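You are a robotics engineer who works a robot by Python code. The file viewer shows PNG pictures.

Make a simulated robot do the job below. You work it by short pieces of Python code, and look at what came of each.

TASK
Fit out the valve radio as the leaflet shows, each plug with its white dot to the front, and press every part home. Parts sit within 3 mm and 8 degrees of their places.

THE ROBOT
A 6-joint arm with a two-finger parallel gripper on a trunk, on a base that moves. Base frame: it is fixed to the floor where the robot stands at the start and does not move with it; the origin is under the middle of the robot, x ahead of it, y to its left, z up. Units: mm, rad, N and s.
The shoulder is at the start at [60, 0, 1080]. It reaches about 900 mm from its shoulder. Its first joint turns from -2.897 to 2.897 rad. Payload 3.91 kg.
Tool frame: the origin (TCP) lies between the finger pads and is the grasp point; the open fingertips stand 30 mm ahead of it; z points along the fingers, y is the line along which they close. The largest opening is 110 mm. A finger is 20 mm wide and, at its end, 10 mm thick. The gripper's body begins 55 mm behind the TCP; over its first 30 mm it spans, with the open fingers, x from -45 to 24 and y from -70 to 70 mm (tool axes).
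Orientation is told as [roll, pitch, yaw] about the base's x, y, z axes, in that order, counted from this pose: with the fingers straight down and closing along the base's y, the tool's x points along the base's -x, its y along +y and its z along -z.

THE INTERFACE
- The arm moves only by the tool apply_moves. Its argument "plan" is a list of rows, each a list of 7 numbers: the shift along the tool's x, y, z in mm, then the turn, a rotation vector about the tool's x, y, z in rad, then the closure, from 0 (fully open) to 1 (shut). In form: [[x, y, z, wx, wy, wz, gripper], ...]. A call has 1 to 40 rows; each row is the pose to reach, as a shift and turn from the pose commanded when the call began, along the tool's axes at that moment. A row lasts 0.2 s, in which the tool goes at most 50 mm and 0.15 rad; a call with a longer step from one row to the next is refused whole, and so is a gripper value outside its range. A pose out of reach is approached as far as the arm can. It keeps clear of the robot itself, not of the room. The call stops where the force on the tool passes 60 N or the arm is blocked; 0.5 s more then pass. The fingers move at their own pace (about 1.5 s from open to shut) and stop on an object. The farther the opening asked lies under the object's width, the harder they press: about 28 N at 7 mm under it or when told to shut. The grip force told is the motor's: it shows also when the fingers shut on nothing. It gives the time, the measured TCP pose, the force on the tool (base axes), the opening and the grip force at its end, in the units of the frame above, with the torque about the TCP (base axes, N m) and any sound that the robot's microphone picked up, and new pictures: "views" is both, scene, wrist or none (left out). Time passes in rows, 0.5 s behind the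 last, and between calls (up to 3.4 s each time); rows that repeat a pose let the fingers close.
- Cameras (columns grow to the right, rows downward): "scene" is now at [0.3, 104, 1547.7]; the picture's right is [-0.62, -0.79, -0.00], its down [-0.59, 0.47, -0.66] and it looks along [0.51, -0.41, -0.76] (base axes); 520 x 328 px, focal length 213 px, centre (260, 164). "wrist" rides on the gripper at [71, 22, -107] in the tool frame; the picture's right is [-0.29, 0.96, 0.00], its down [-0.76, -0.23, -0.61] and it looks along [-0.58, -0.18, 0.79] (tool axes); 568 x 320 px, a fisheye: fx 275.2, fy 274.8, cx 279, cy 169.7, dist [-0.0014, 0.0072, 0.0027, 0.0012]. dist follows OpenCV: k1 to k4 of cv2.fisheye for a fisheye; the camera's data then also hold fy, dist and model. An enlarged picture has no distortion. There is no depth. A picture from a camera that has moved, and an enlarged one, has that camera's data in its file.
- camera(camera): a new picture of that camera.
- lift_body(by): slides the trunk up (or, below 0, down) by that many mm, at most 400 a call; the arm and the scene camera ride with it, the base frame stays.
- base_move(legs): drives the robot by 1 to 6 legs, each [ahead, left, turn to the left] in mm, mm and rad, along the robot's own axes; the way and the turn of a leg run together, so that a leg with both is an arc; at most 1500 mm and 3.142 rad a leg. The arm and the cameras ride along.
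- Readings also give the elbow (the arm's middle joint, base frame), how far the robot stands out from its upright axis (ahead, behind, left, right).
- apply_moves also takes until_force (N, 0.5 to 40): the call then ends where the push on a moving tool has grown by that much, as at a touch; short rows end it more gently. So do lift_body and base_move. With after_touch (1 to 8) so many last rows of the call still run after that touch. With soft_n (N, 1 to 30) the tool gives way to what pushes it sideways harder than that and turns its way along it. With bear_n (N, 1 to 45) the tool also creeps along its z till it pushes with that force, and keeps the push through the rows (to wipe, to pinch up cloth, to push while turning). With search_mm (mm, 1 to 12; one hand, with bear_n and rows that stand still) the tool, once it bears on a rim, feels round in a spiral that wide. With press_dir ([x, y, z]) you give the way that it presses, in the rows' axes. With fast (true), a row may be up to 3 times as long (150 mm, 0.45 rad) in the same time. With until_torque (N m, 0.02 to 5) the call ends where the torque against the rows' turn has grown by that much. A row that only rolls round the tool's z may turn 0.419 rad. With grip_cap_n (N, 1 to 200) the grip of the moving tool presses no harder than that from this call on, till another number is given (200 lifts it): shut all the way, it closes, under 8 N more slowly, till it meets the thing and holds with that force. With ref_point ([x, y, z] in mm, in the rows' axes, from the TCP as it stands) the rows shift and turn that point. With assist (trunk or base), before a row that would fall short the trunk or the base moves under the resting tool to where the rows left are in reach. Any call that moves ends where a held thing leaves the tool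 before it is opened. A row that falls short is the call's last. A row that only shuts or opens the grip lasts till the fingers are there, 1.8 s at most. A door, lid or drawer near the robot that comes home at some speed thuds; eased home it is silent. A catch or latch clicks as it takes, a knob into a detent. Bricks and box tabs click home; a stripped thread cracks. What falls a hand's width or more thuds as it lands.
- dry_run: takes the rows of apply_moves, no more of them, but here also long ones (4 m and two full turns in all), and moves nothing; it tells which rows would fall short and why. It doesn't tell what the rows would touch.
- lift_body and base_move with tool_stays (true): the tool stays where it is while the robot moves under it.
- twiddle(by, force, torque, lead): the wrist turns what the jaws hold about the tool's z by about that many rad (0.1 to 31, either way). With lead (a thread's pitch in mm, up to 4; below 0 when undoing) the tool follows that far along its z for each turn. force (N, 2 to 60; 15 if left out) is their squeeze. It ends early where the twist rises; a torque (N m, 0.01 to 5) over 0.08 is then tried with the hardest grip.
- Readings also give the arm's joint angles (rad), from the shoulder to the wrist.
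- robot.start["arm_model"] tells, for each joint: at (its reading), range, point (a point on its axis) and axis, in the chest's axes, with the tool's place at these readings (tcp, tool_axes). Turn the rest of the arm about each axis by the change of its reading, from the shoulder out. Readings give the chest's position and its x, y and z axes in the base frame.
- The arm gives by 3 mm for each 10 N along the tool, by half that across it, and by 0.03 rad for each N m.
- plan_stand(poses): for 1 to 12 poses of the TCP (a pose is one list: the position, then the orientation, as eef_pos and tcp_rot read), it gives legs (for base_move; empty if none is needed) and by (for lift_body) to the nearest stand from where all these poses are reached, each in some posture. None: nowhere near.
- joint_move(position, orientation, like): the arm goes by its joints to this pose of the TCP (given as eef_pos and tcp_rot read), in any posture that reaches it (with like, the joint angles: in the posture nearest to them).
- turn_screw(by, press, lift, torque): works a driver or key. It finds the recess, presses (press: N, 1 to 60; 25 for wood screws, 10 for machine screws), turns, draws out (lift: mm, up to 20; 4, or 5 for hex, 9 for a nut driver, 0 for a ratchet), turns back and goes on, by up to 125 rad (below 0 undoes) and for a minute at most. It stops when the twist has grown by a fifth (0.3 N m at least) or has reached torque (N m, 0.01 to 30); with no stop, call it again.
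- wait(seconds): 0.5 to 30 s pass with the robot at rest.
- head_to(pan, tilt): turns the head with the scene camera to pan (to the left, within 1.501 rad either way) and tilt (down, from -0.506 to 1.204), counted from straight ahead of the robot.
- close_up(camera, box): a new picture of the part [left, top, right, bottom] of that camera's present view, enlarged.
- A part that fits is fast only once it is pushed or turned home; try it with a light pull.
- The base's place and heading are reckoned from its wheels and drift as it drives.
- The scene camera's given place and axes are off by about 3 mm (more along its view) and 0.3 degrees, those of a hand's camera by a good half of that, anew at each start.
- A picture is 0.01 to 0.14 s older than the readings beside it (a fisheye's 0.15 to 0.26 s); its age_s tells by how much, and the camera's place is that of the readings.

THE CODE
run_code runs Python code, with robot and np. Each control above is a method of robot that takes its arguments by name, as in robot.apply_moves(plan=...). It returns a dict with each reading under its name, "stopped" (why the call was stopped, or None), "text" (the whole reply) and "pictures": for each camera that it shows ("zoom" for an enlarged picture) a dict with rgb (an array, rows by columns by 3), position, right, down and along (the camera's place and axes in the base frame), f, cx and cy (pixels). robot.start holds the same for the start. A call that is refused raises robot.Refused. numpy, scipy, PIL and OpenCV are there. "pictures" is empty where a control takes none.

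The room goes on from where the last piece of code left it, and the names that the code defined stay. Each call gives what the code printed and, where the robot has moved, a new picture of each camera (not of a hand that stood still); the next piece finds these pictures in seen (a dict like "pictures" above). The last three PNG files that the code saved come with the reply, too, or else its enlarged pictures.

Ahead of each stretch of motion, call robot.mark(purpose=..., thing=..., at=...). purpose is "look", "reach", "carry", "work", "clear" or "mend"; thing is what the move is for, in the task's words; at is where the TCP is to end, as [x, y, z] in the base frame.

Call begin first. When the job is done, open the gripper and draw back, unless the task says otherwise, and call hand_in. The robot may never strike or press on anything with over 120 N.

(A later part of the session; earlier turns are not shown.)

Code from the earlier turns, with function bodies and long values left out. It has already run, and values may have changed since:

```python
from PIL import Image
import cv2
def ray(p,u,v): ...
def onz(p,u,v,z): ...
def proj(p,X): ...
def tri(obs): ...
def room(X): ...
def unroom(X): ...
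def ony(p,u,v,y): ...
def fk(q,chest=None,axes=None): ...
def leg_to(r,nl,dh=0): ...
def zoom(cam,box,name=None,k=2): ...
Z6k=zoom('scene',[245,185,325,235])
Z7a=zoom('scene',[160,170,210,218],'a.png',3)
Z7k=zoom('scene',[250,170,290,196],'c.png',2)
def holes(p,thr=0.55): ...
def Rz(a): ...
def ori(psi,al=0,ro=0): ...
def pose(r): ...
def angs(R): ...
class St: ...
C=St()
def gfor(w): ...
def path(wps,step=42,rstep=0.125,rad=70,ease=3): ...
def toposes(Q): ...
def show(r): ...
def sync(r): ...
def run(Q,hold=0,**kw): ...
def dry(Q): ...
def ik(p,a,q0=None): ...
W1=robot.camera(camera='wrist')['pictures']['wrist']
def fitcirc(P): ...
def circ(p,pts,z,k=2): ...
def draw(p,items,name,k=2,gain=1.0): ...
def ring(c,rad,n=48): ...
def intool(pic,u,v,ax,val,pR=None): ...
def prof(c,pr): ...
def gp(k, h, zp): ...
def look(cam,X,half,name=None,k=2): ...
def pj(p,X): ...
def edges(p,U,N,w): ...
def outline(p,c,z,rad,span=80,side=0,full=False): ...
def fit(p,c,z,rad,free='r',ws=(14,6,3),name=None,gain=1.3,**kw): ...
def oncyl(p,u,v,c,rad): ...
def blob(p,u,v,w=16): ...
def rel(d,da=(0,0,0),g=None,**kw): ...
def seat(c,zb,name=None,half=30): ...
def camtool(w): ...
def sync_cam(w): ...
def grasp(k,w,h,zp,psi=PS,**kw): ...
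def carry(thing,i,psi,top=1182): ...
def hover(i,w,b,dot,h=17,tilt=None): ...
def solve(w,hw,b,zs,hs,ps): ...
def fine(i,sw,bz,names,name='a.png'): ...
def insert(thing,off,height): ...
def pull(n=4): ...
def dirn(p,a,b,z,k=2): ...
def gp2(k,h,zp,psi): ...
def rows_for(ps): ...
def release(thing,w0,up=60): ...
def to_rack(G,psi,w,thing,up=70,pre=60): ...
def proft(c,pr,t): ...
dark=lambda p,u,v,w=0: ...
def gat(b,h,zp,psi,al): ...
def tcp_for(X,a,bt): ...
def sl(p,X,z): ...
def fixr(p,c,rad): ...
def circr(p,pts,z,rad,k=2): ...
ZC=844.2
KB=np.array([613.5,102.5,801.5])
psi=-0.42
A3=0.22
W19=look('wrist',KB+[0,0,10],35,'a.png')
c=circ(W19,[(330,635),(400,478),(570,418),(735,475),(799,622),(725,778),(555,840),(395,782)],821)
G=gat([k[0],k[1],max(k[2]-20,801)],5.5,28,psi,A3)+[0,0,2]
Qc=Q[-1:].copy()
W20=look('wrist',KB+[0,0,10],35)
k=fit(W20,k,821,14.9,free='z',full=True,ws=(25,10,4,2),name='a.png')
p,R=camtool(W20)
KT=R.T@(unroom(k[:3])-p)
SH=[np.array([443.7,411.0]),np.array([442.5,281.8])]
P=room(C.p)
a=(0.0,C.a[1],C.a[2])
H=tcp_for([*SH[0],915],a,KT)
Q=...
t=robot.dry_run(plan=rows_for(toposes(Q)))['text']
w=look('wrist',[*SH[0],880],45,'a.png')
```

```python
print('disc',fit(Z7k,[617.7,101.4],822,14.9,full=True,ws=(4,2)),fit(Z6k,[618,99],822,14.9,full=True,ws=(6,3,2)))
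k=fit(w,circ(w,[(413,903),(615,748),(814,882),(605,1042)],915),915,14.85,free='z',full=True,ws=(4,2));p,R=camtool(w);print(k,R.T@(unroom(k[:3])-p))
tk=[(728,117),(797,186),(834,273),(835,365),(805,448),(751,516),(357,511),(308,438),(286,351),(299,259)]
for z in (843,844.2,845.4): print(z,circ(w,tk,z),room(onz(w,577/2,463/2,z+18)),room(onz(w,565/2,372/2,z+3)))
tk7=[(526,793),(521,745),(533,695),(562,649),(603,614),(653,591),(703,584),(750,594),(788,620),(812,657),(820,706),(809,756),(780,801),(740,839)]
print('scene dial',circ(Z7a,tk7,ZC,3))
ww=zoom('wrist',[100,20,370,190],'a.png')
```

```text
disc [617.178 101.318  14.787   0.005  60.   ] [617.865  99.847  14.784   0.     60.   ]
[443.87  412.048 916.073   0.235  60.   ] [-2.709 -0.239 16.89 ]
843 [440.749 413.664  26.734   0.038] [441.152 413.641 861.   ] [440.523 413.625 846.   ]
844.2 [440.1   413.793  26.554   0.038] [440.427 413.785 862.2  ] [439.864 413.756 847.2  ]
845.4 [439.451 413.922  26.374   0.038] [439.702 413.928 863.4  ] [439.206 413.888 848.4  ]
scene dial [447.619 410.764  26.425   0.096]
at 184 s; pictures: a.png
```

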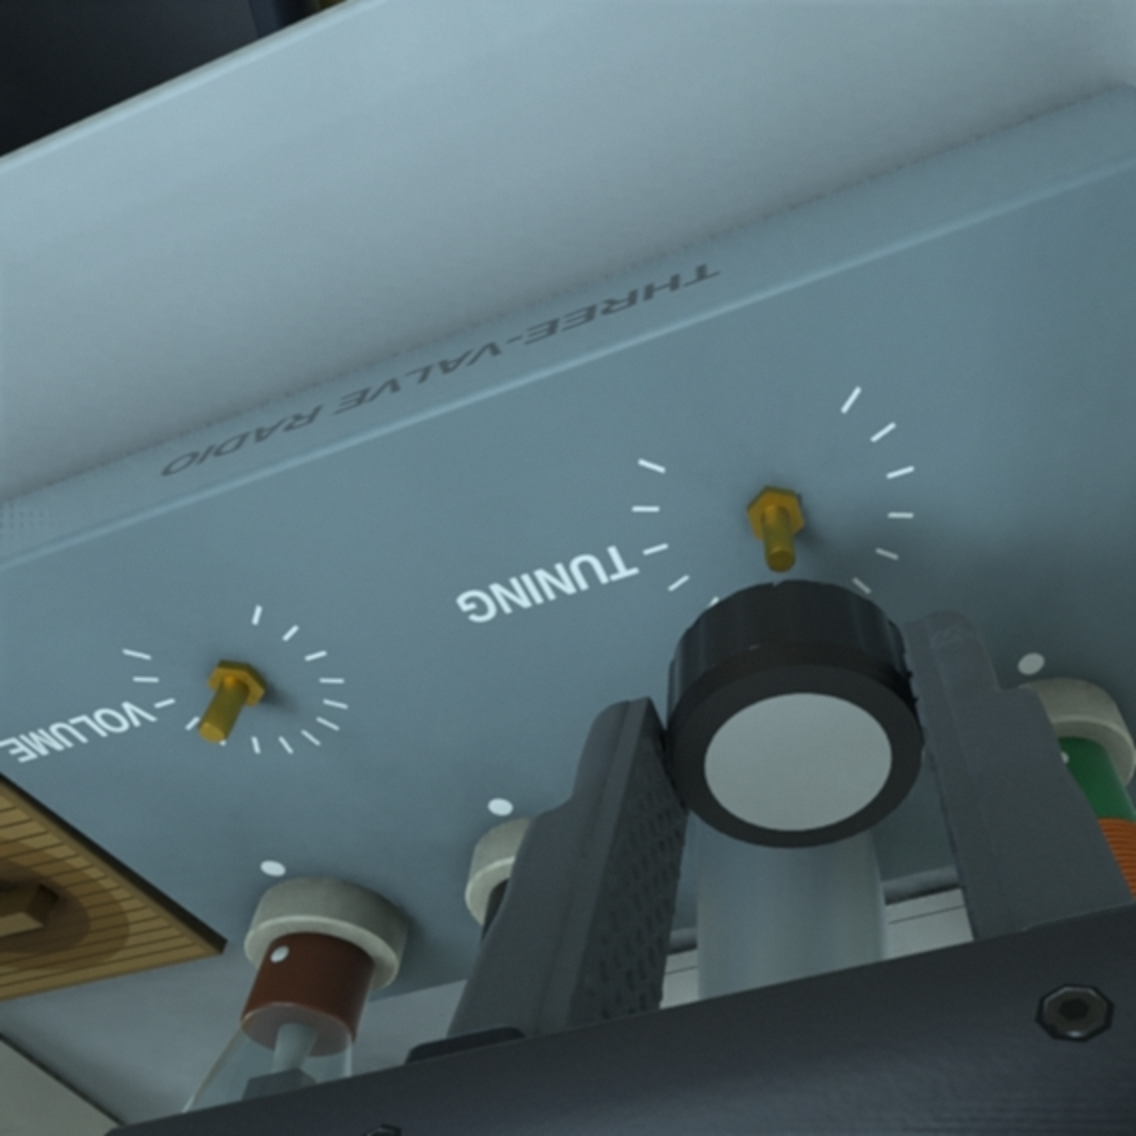

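```python
d=[room(onz(ww,*blob(ww,u/2,v/2,12),ZC)) for u,v in [(1031,663),(273,868)]];print(np.linalg.norm(d[0]-d[1]))
k=fit(w,k,916.9,14.72,free='z',full=True,ws=(4,2));s=circ(w,tk,844.5);print(k,s)
off=k[:2]-s[:2]
P=room(C.p)-[*off,0]
r=run(path([(P+[0,0,-12],C.a,1),(P+[0,0,-29],C.a,1)],step=9,rad=8,ease=2),hold=3)
w=look('wrist',[441,413,862],40,'a.png')
```

```text
216.84340386412828
[443.192 412.195 916.844   0.06   60.   ] [439.937 413.825  26.509   0.038]
t 185.4 tcp [433.  413.  900.9] ang [-0.009  0.22   0.004] F [0.3 0.8 0. ] T [-0.02 -0.   -0.02] gap 40.3 gf 27.8 stop None q [-1.414, 1.021, 0.0, 1.33, -0.312, 0.777, 1.649]
  > mean force: [0.3, 0.01, -0.38]
  > joints allow a turn about the tool's z of: [1.222, -4.538]
at 185 s; pictures: scene, wrist, a.png
```

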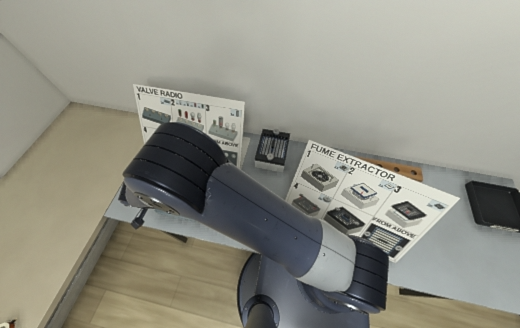

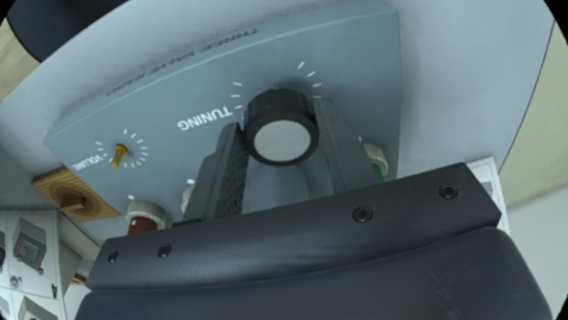

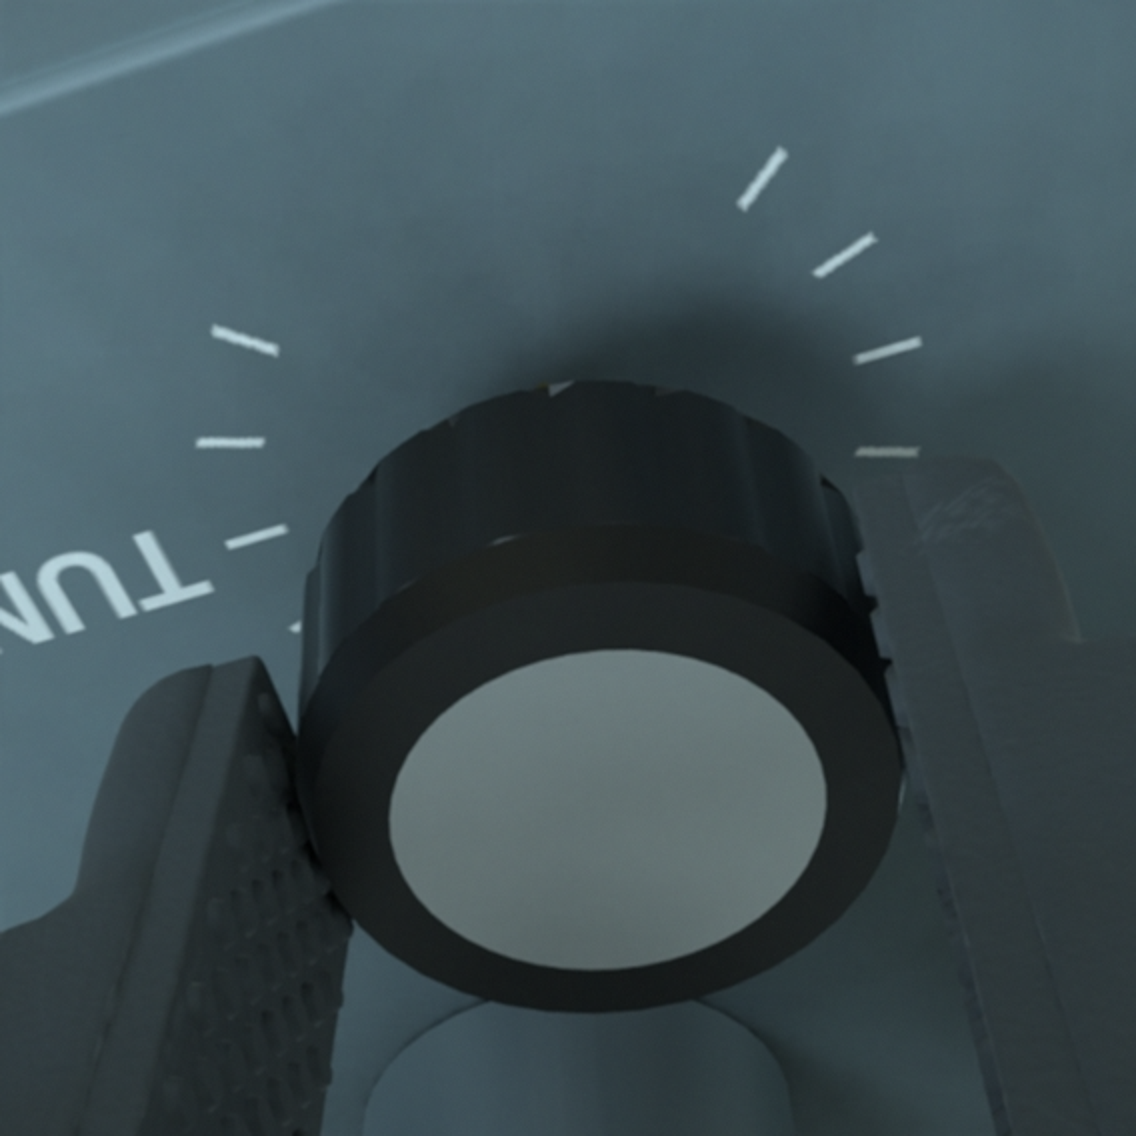

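```python
def dial(w,tk,rad):
    c=circ(w,tk,ZC);o=room(w['position']);z=o[2]-(o[2]-ZC)*rad/c[2];return np.r_[circ(w,tk,z)[:2],z,c[3]]
s=dial(w,[(762,179),(845,256),(888,351),(887.5,452.5),(257,537),(230.5,442.5),(245.5,340.5)],26.47)
k=fit(w,circ(w,[(389,822),(612,649),(826,797),(597,970)],887),887,14.72,free='z',full=True,ws=(4,2));off=k[:2]-s[:2];print(s,k,off,k[2]-s[2])
assert np.linalg.norm(off)<2.5
z0=C.r['eef_pos'][2];hk=k[2]-s[2]
robot.mark(purpose='work',thing='black tuning knob',at=(np.array(C.r['eef_pos'])-[0,0,18]).tolist())
P=room(C.p)-[*off,0]
r=run(path([(P+[0,0,-.7],C.a,1),(P+[0,0,-21],C.a,1)],step=1.7,rad=0.3,ease=2),until_force=6)
print('went',z0-r['eef_pos'][2],'top over chassis',hk-(z0-r['eef_pos'][2]))
w=look('wrist',[441,413,855],40,'a.png')
```

```text
[439.479 414.237 844.151   0.03 ] [439.813 414.452 887.269   0.197  60.   ] [0.334 0.216] 43.11785724954484
t 189.0 tcp [433.7 413.1 881.8] ang [-0.008  0.222 -0.001] F [2.2 1.4 0. ] T [ 0.   -0.02 -0.02] gap 40.3 gf 27.8 stop stopped in row 14: the force on the tool changed by as much as was asked; the commanded pose now lies on the row's line, as far along as the tool got q [-1.415, 1.065, 0.0, 1.318, -0.325, 0.752, 1.667]
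  > joints allow a turn about the tool's z of: [1.222, -4.538]
  > heard: snap
  > stopped in row 14: the force on the tool changed by as much as was asked; the commanded pose now lies on the row's line, as far along as the tool got
went 19.100000000000023 top over chassis 24.017857249544818
at 189 s; pictures: scene, wrist, a.png
```

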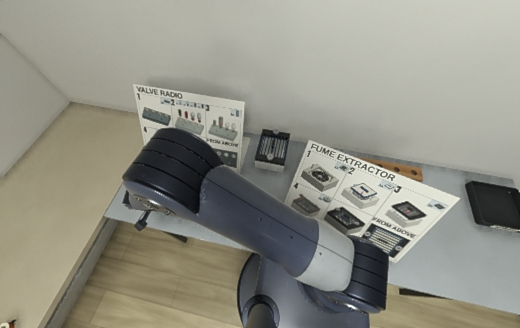

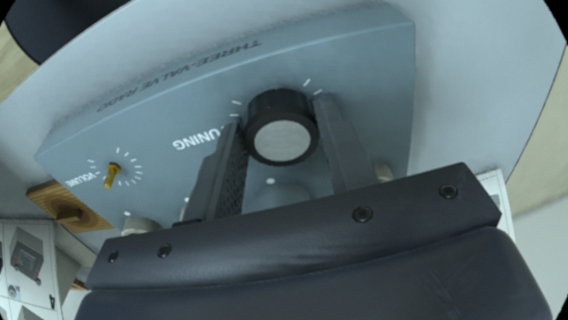

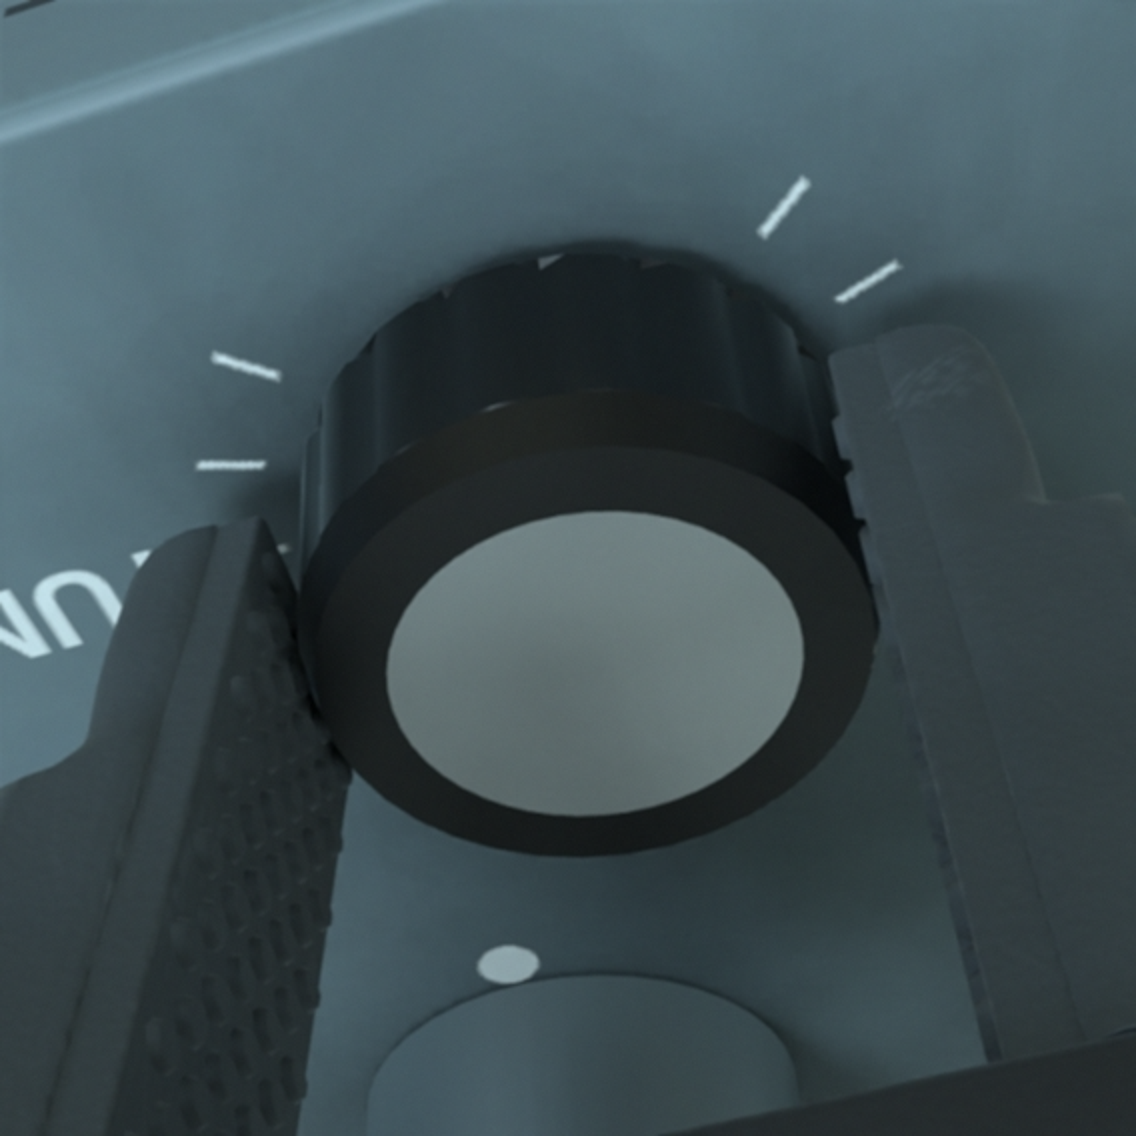

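```python
r=run(rel([0,0,-8],step=1.6,ease=1),until_force=13)
wa=zoom('wrist',[40,90,250,230])
r=run(rel([0,0,1.5+0.3*r['ft_force'][2]],step=1,ease=1),hold=2)
wb=zoom('wrist',[40,90,250,230])
print(cv2.phaseCorrelate(wa['rgb'][100:380,0:420,1].astype(np.float32),wb['rgb'][100:380,0:420,1].astype(np.float32)),wa['f'])
Image.fromarray(np.hstack([wa['rgb'],wb['rgb']])).save('c.png')
```

```text
t 190.5 tcp [433.8 413.1 881.8] ang [-0.008  0.223 -0.002] F [-0.   1.  -0.4] T [ 0.03 -0.04  0.02] gap 40.3 gf 28.2 stop stopped in row 5: the force on the tool changed by as much as was asked; the commanded pose now lies on the row's line, as far along as the tool got q [-1.415, 1.066, 0.0, 1.318, -0.326, 0.754, 1.669]
  > joints allow a turn about the tool's z of: [1.222, -4.538]
  > stopped in row 5: the force on the tool changed by as much as was asked; the commanded pose now lies on the row's line, as far along as the tool got
t 191.4 tcp [433.8 413.1 881.8] ang [-0.007  0.221 -0.002] F [-2.1  0.4 -3.9] T [ 0.04  0.01 -0.02] gap 40.3 gf 27.9 stop None q [-1.415, 1.065, 0.0, 1.319, -0.325, 0.752, 1.667]
  > mean force: [-0.45, 1.33, -4.0]
  > joints allow a turn about the tool's z of: [1.222, -4.538]
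((0.248506516472645, 0.5792116016712043), 1.0207971029075575) 509.3
at 191 s; pictures: scene, wrist, c.png
```

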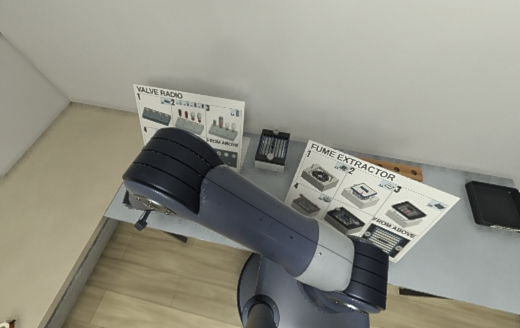

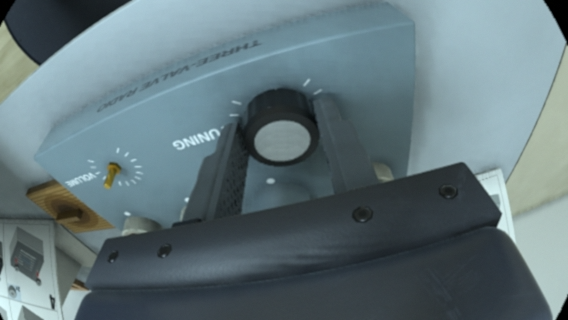

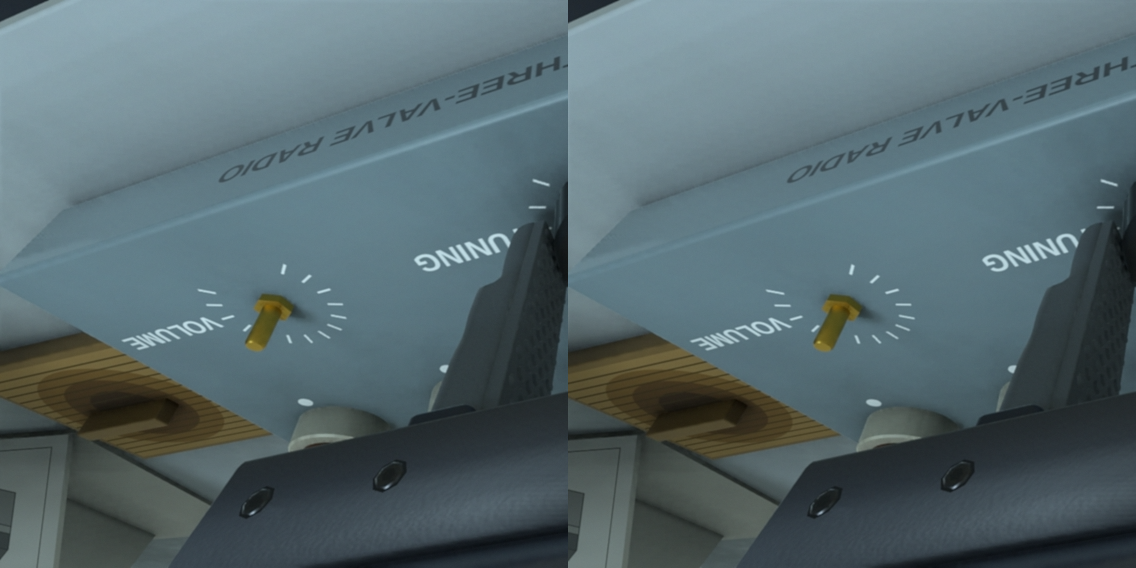

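```python
release('black tuning knob',54)
KS=np.array([582.6,-476,801.]);psi=1.35
G=gat(KS,5.5,30,psi,A3)
robot.mark(purpose='reach',thing='cream volume knob',at=unroom(G).tolist())
P=room(C.p)
Q=path([(P+[0,0,175],C.a,C.g),([630,100,1155],(0.5,A3),gfor(44)),([640,-300,1155],(1.0,A3),gfor(44)),([G[0],G[1]-35,1150],(psi,A3),gfor(44)),(G+[0,0,55],(psi,A3),gfor(44))],step=45,rstep=.138,rad=[50,120,100,50])
t=robot.dry_run(plan=rows_for(toposes(Q)))['text'];print(len(Q),t);assert 'every row' in t
q,_,pts=ik(G,(psi,A3));E=[np.array([411,-362,801])+f*np.array([139,-38,269]) for f in np.linspace(0,1,20)]+[np.array([550,-400,1070])+f*np.array([112,403,0]) for f in np.linspace(0,1,30)]
print(q,'forearm axis to leaflet',min(np.linalg.norm(pts[5]+f*(pts[4]-pts[5])-e) for f in np.linspace(0,1,20) for e in E))
r=run(Q,hold=2)
W21=look('wrist',KS+[0,0,10],30)
k=fit(W21,KS,821,9.8,free='z',full=True,ws=(45,20,8,4,2),name='a.png');print(k)
Zr=look('scene',[500,350,880],150,'b.png',3)
```

```text
t 192.1 tcp [434.2 413.1 882.3] ang [ 0.001  0.222 -0.002] F [-0.1  0.9  0.3] T [ 0.    0.   -0.03] gap 54.3 gf 0.1 stop None q [-1.415, 1.065, 0.0, 1.319, -0.325, 0.752, 1.658]
  > joints allow a turn about the tool's z of: [1.222, -4.538]
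34 every row is in reach
[ 1.036  1.154  0.     1.324  0.207  0.836 -2.532] forearm axis to leaflet 86.2709975715431
t 200.0 tcp [ 576.4 -483.1  886.8] ang [1.341 0.225 0.004] F [-0.2 -0.2 -0.4] T [-0.04  0.    0.02] gap 45.5 gf 0.0 stop None q [1.042, 1.035, 0.0, 1.37, 0.194, 0.909, -2.512]
  > mean force: [-0.33, -0.07, -0.02]
  > joints allow a turn about the tool's z of: [5.411, -0.349]
[ 576.838 -487.643  843.277    0.344   34.   ]
at 200 s; pictures: scene, wrist, a.png, b.png
```

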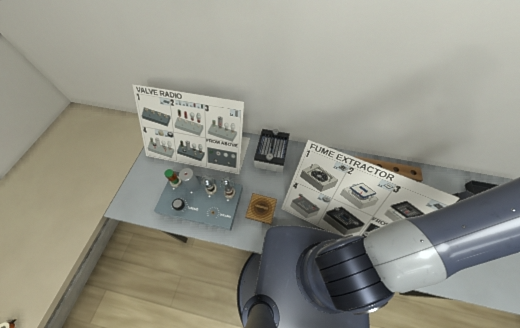

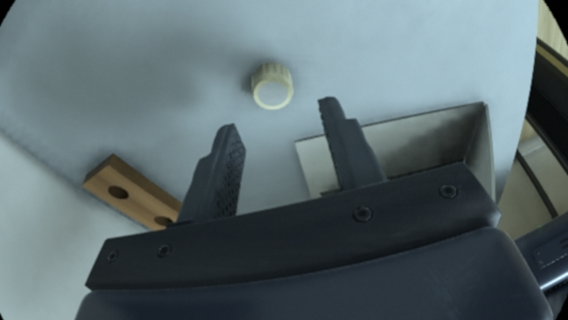

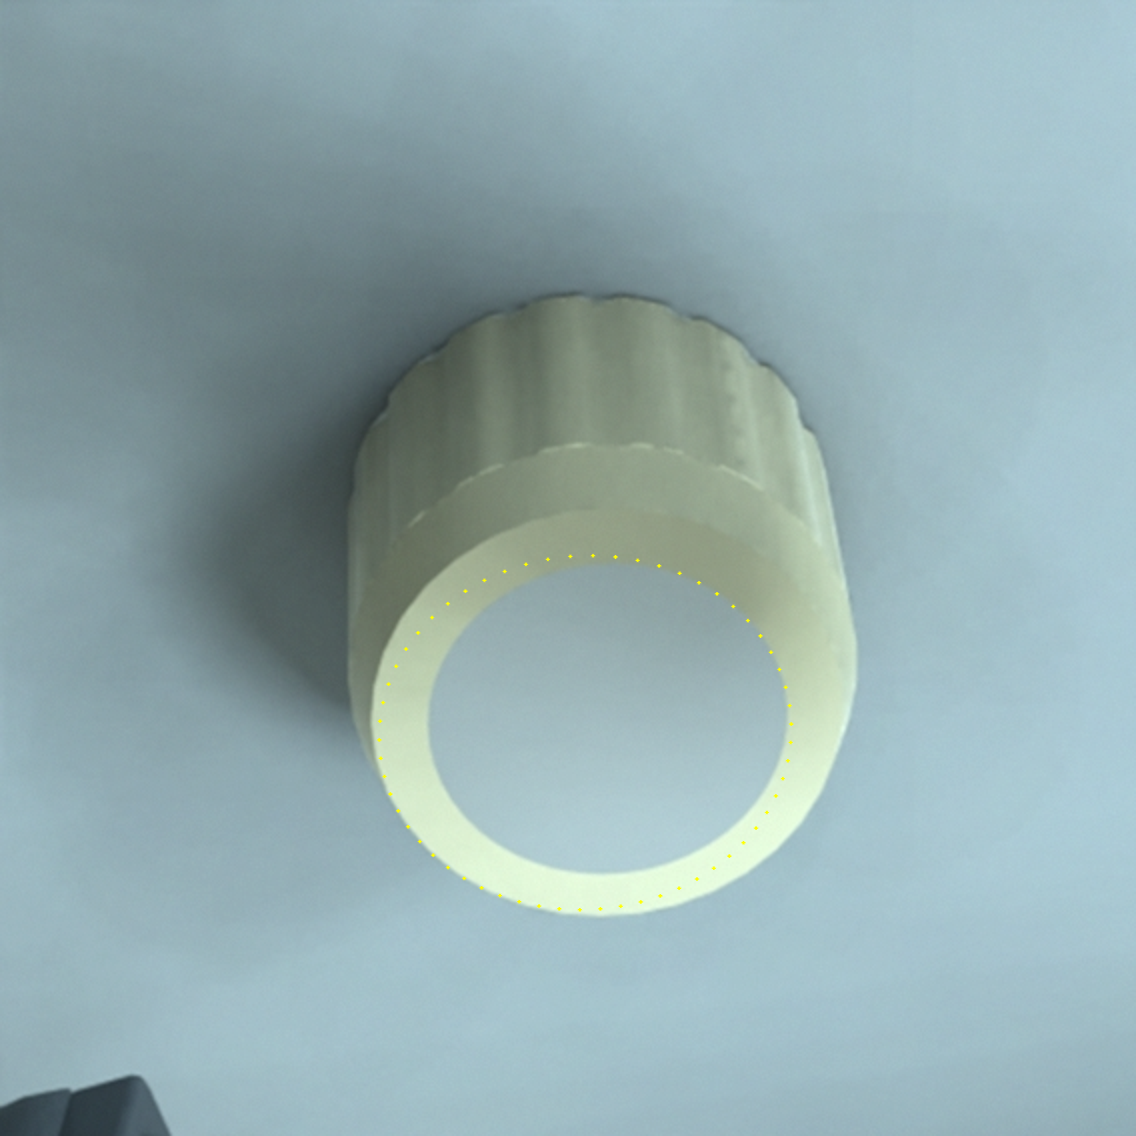

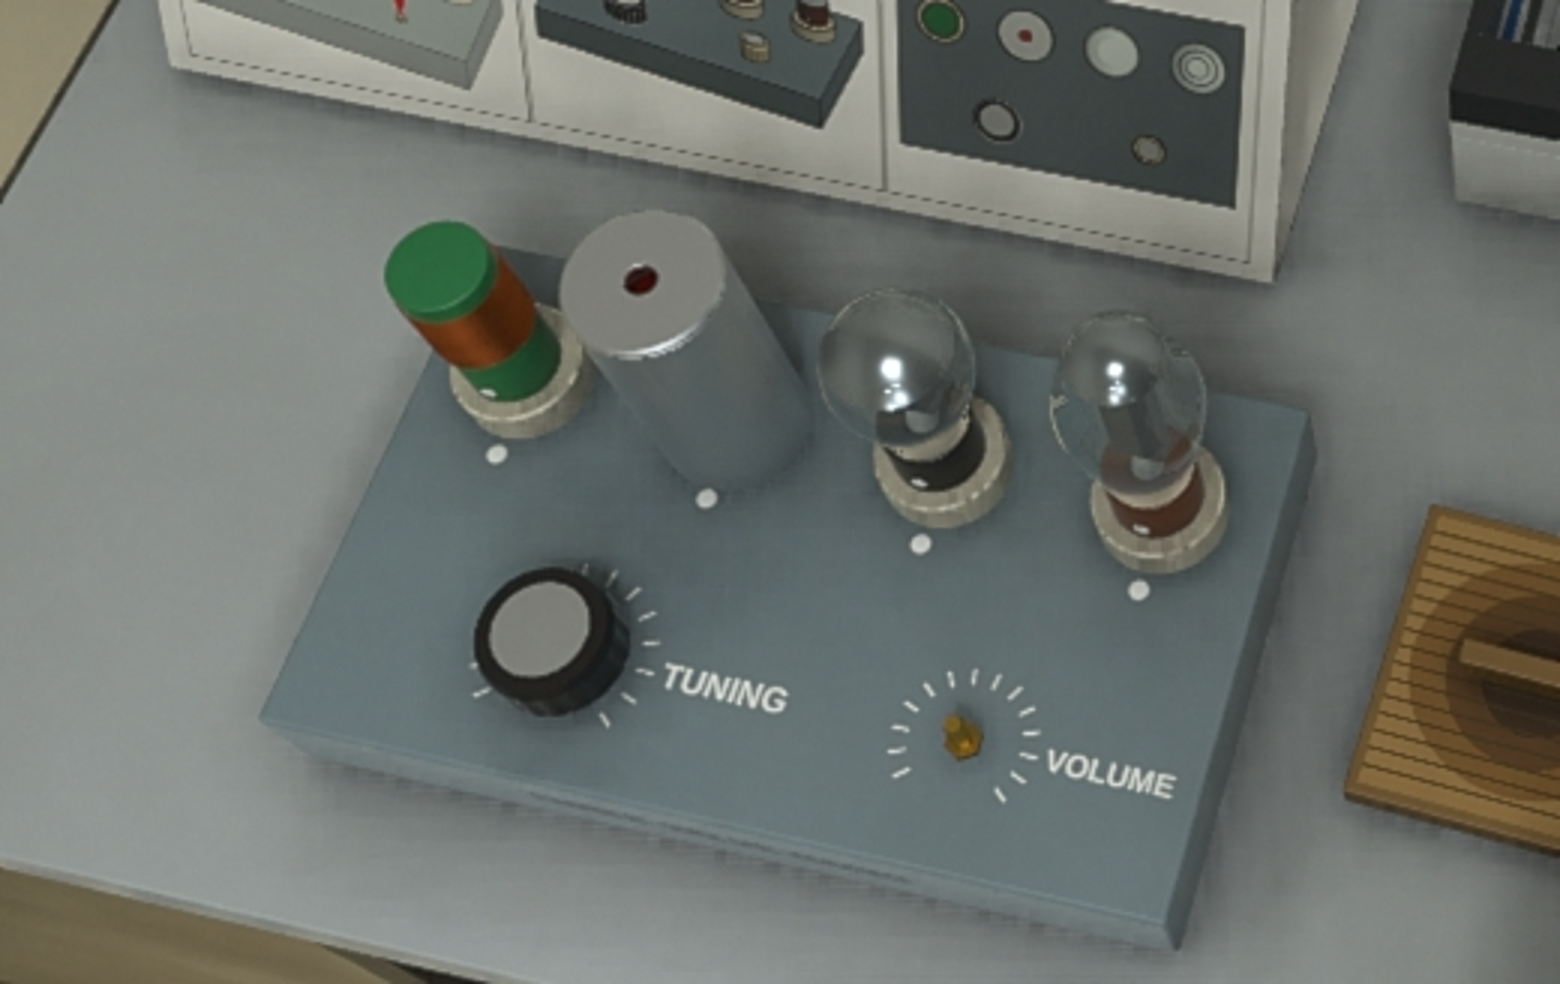

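```python
c=circ(W21,[(429,725),(480,612),(612,565),(740,612),(789,720),(735,830),(605,873),(478,830)],821);print(c)
k=fit(W21,c,821,9.8,free='z',full=True,ws=(4,2));print(k)
Zv=look('scene',[446,281,846],32,'b.png',3)
assert abs(k[2]-821)<3
sync_cam(W21)
G=gat([k[0],k[1],k[2]-20],5.5,28,psi,A3)+[0,0,1]
Q=path([(G+[0,0,35],(psi,A3),C.g),(G,(psi,A3),C.g)],step=12,rad=6)
Qc=Q[-1:].copy();Qc[0,6]=1
r=run(np.vstack([Q,Q[-1:],Qc]))
W22=look('wrist',KS+[0,0,10],30,'a.png')
```

```text
[ 582.066 -474.176    9.975    0.085]
[ 581.386 -475.713  823.403    0.003   60.   ]
t 202.4 tcp [ 580.5 -483.4  836.5] ang [ 1.352  0.219 -0.   ] F [ 0.3  0.3 -0.9] T [ 0.04 -0.01  0.01] gap 26.8 gf 27.8 stop None q [1.035, 1.148, 0.0, 1.333, 0.202, 0.831, -2.531]
  > mean force: [0.31, 0.09, -0.09]
  > joints allow a turn about the tool's z of: [5.411, -0.349]
at 202 s; pictures: scene, wrist, b.png, a.png
```

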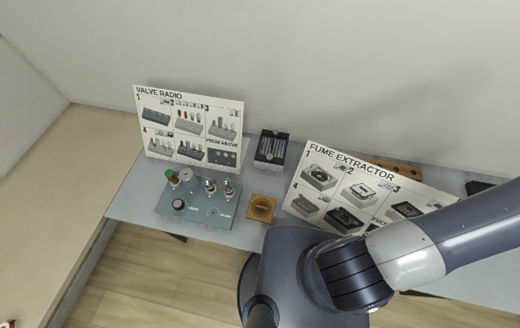

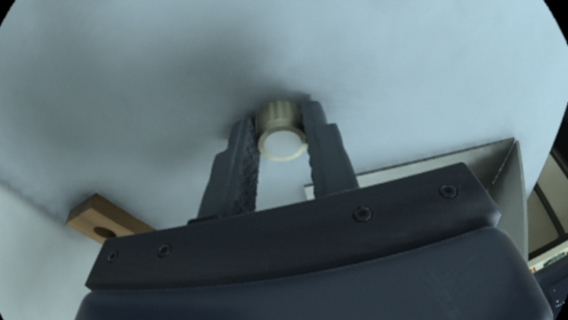

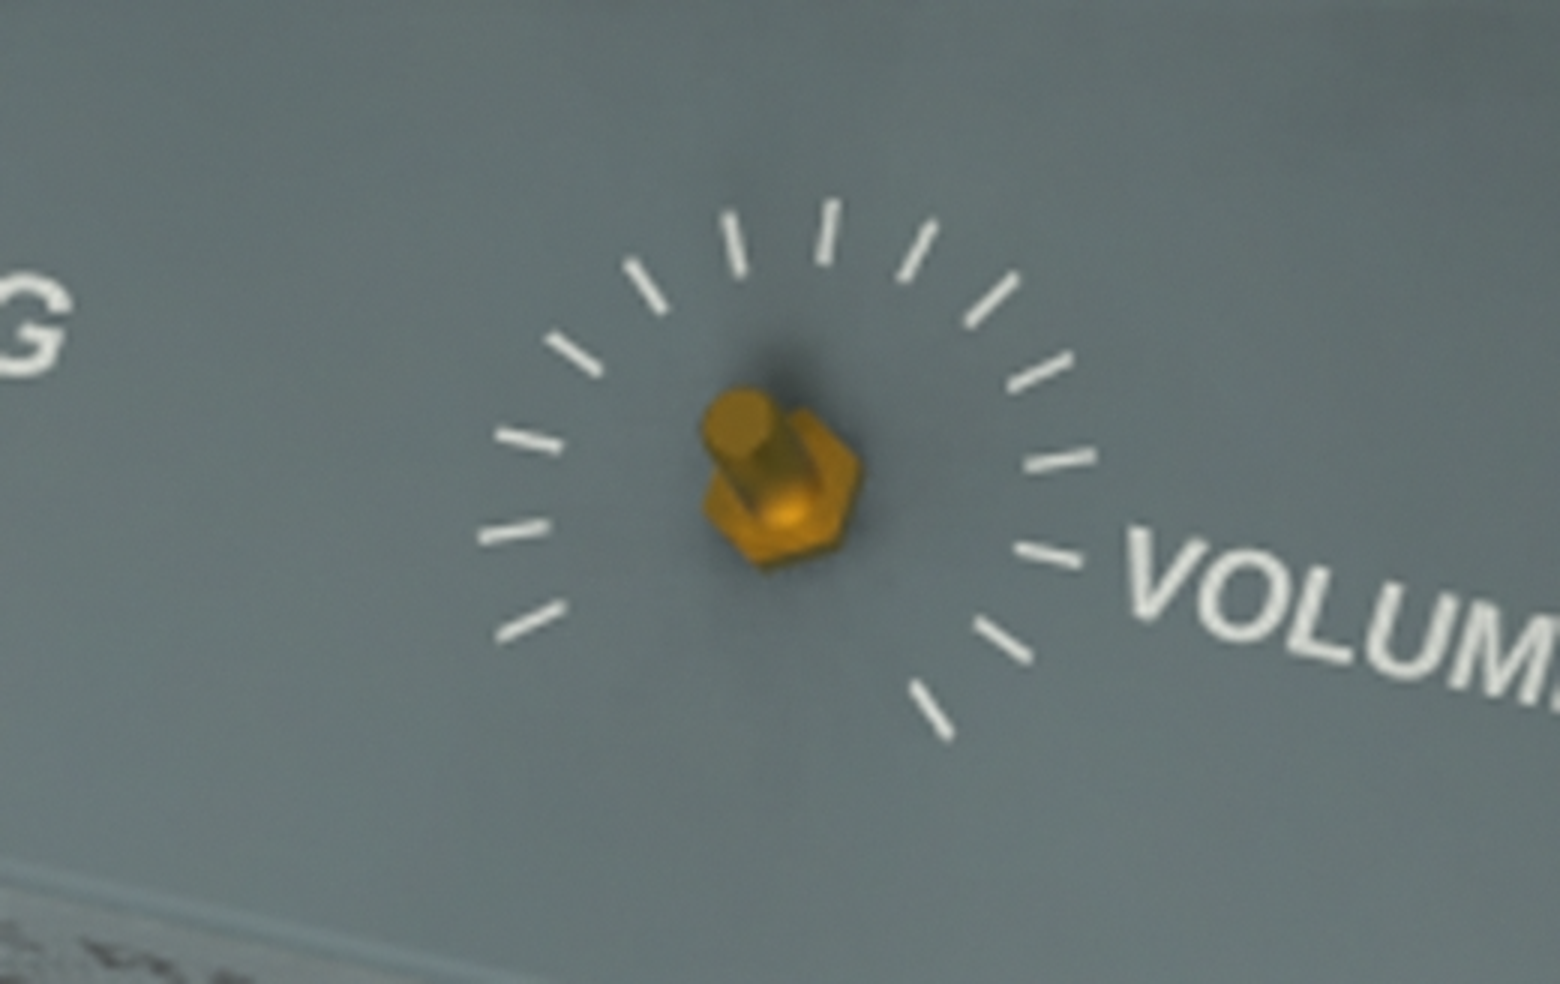

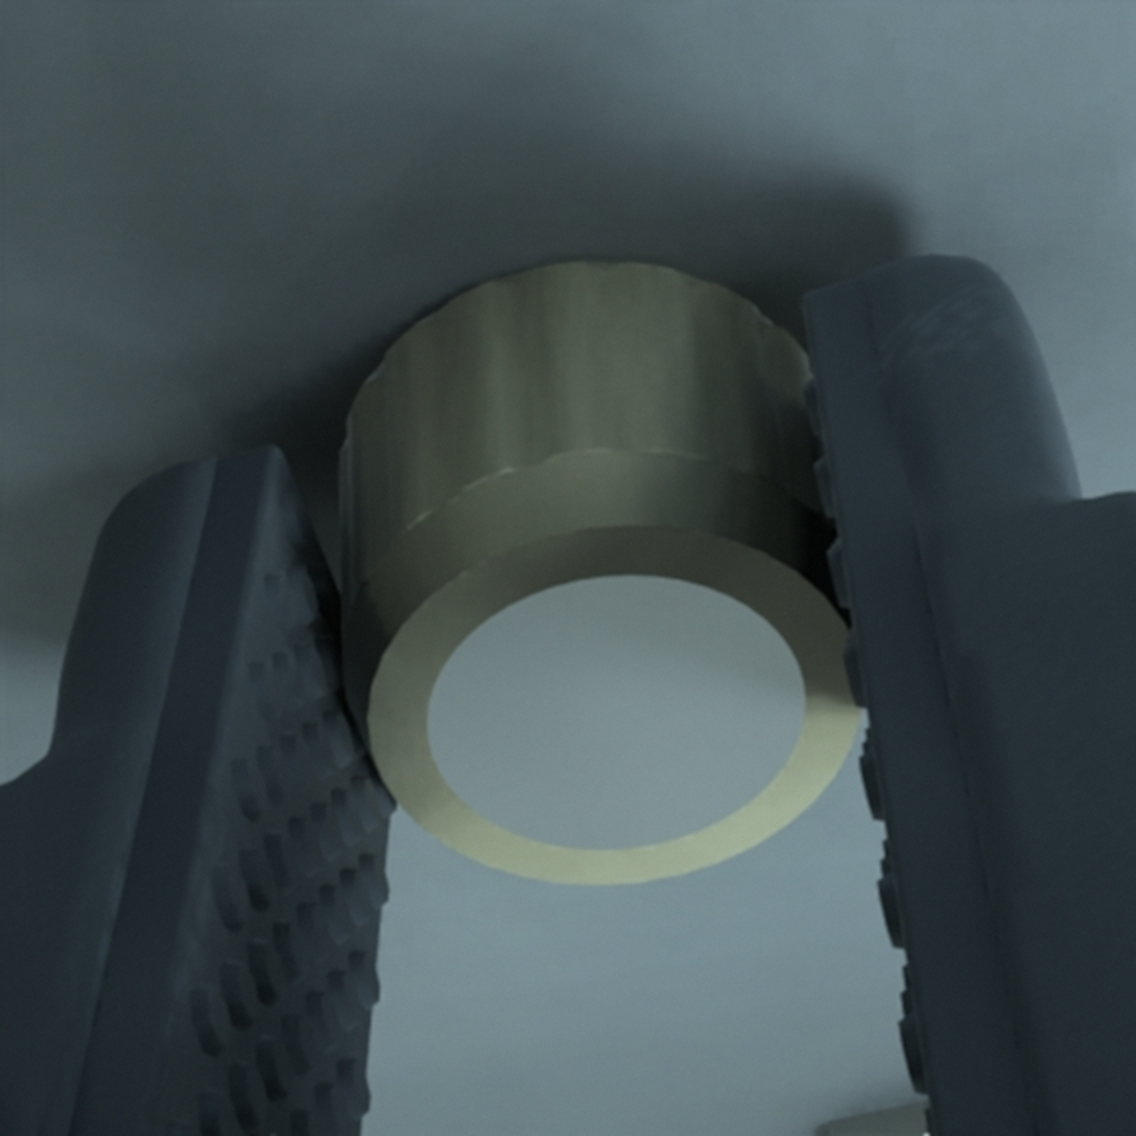

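```python
RV=circ(Zv,[(531,622),(514,532),(529,441),(574,355),(646,286),(734,244),(828,232),(918,251),(992,300),(1040,373),(1060,461),(1048,555),(1003,640),(931,710)],ZC,3);print('dial',RV)
k=fit(W22,circ(W22,[(428,720),(625,575),(805,702),(608,850)],822),822,9.8,free='z',full=True,ws=(4,2));p,R=camtool(W22);KT=R.T@(unroom(k[:3])-p);print(k,KT,angs(R))
SH[1]=np.array([439.0,284.3])
sync_cam(W22);P=room(C.p);a=(0.0,C.a[1],C.a[2])
H=tcp_for([*SH[1],906],a,KT)
robot.mark(purpose='carry',thing='cream volume knob',at=unroom(tcp_for([*SH[1],868],a,KT)).tolist())
Q=path([(P+[0,-20,320],C.a,1),([645,-290,1155],(0.95,*a[1:]),1),([615,70,1150],(0.35,*a[1:]),1),([H[0],H[1],1040],a,1),(H,a,1)],step=45,rad=[45,100,100,55],ease=4)
t=robot.dry_run(plan=rows_for(toposes(Q)))['text'];print(len(Q),t);assert 'every row' in t
r=run(Q,hold=3)
w=look('wrist',[*SH[1],874],38,'a.png')
```

```text
dial [446.293 280.886  20.457   0.048]
[ 580.15  -476.845  823.435    0.199   60.   ] [-2.518 -0.042 13.952] [1.354 0.22  0.001]
32 every row is in reach
t 210.3 tcp [435.3 282.8 916. ] ang [-0.001  0.223 -0.003] F [ 0.4  0.3 -0.9] T [-0.   -0.01  0.05] gap 26.8 gf 28.3 stop None q [-1.36, 0.796, 0.0, 1.806, -0.438, 0.538, 1.744]
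  > mean force: [0.01, -0.28, -0.37]
  > joints allow a turn about the tool's z of: [1.222, -4.712]
at 210 s; pictures: scene, wrist, a.png
```

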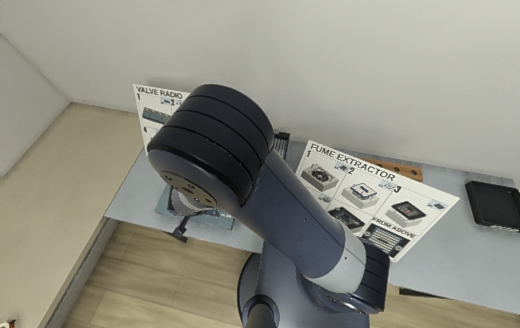

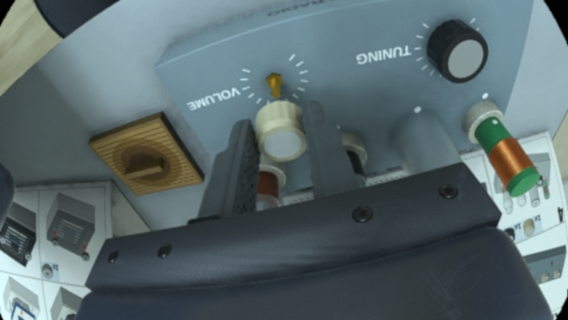

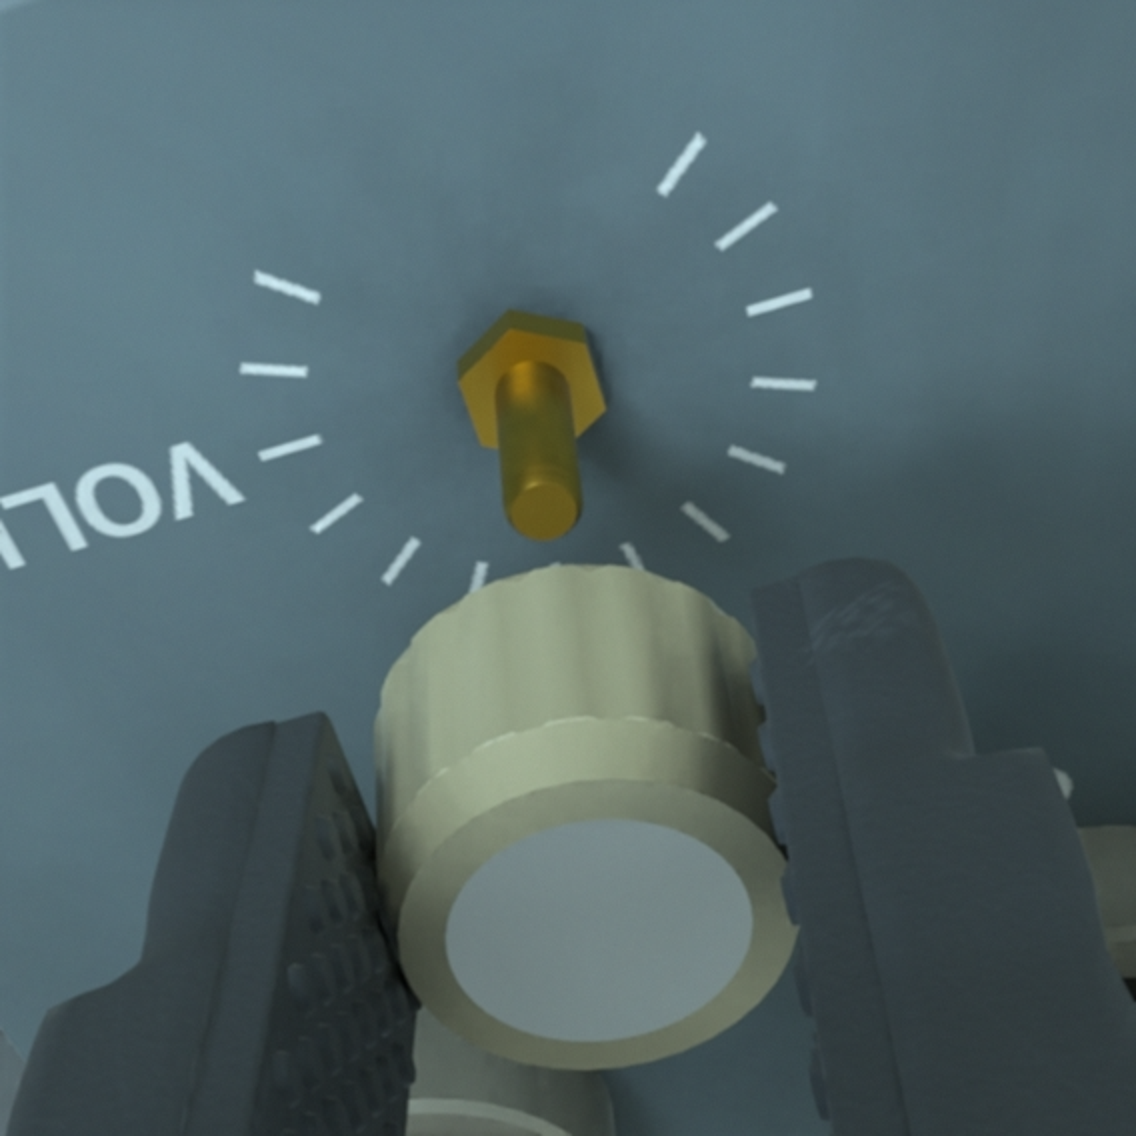

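```python
s=dial(w,[(682,165),(746,227),(780,302.5),(783.5,384),(756.5,460),(705.5,523),(401,561),(336.5,514),(290.5,448),(273.5,370),(287.5,287)],20.48)
k=fit(w,circ(w,[(446,938),(608,819),(753,922),(592,1041)],903),903,9.8,free='z',full=True,ws=(4,2));off=k[:2]-s[:2];print(s,k,off,k[2]-s[2])
assert np.linalg.norm(off)<7
P=room(C.p)-[*off,0];dz=k[2]-s[2]-44
r=run(path([(P+[0,0,-dz*.6],C.a,1),(P+[0,0,-dz],C.a,1)],step=6,rad=5,ease=2),hold=3)
w=look('wrist',[*s[:2],862],34,'a.png')
```

```text
[438.203 283.452 844.166   0.033] [441.207 283.701 904.963   0.236  60.   ] [3.004 0.249] 60.796883396694284
t 211.8 tcp [434.7 282.9 899.8] ang [-0.001  0.223 -0.003] F [ 0.1 -0.4 -0.2] T [-0.01  0.    0.  ] gap 26.8 gf 28.1 stop None q [-1.365, 0.841, 0.0, 1.799, -0.468, 0.503, 1.784]
  > mean force: [-0.17, -0.21, 0.2]
  > joints allow a turn about the tool's z of: [1.222, -4.712]
at 212 s; pictures: scene, wrist, a.png
```

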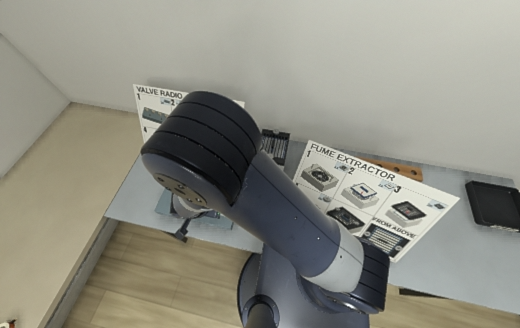

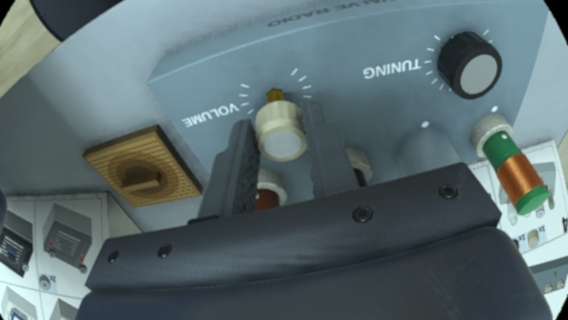

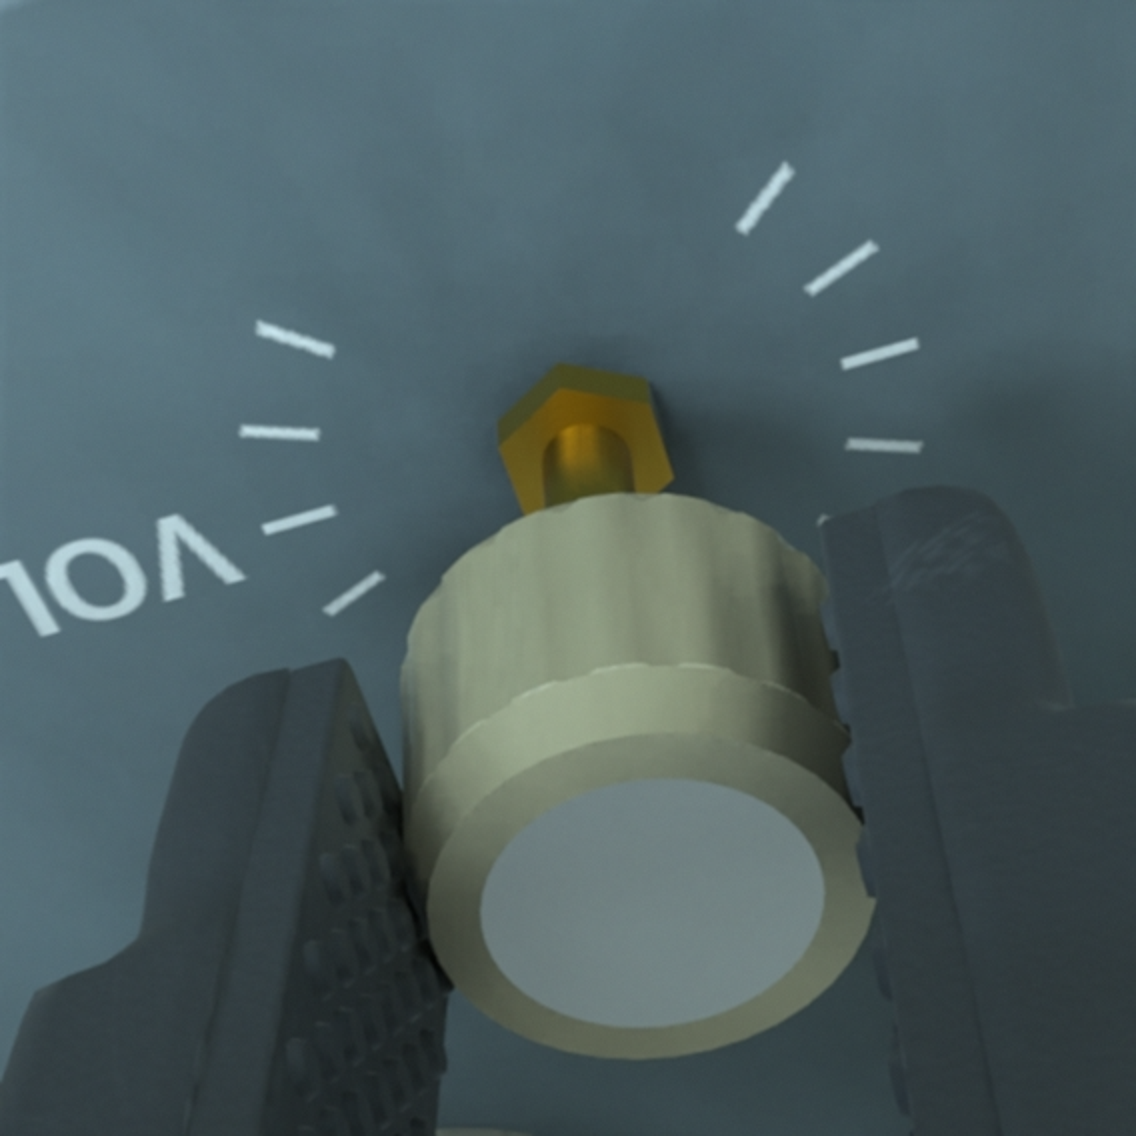

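```python
s=dial(w,[(765,199),(842,268),(880.5,354),(884,445.5),(354,594),(299.5,520.5),(279.5,433),(296,339.5)],20.48)
k=fit(w,circ(w,[(481,912),(665,778),(825,892),(643,1027)],888),888,9.8,free='z',full=True,ws=(4,2));off=k[:2]-s[:2];print(s,k,off,k[2]-s[2])
assert np.linalg.norm(off)<2.5
z0=C.r['eef_pos'][2];hk=k[2]-s[2]
robot.mark(purpose='work',thing='cream volume knob',at=(np.array(C.r['eef_pos'])-[0,0,hk-24]).tolist())
P=room(C.p)-[*off,0]
r=run(path([(P+[0,0,-1],C.a,1),(P+[0,0,-(hk-21)],C.a,1)],step=1.7,rad=0.3,ease=2),until_force=6)
print('went',z0-r['eef_pos'][2],'top over chassis',hk-(z0-r['eef_pos'][2]))
w=look('wrist',[*s[:2],855],34,'a.png')
```

```text
[437.836 285.312 845.623   0.055] [439.767 286.334 889.206   0.242  60.   ] [1.932 1.023] 43.583263737054835
t 215.7 tcp [431.  283.1 878.8] ang [ 0.     0.225 -0.   ] F [-0.6  0.7 -2. ] T [ 0.09 -0.   -0.03] gap 26.8 gf 28.1 stop stopped in row 16: the force on the tool changed by as much as was asked; the commanded pose now lies on the row's line, as far along as the tool got q [-1.368, 0.895, 0.0, 1.796, -0.513, 0.457, 1.841]
  > joints allow a turn about the tool's z of: [1.047, -4.712]
  > heard: snap
  > stopped in row 16: the force on the tool changed by as much as was asked; the commanded pose now lies on the row's line, as far along as the tool got
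went 21.0 top over chassis 22.583263737054835
at 216 s; pictures: scene, wrist, a.png
```

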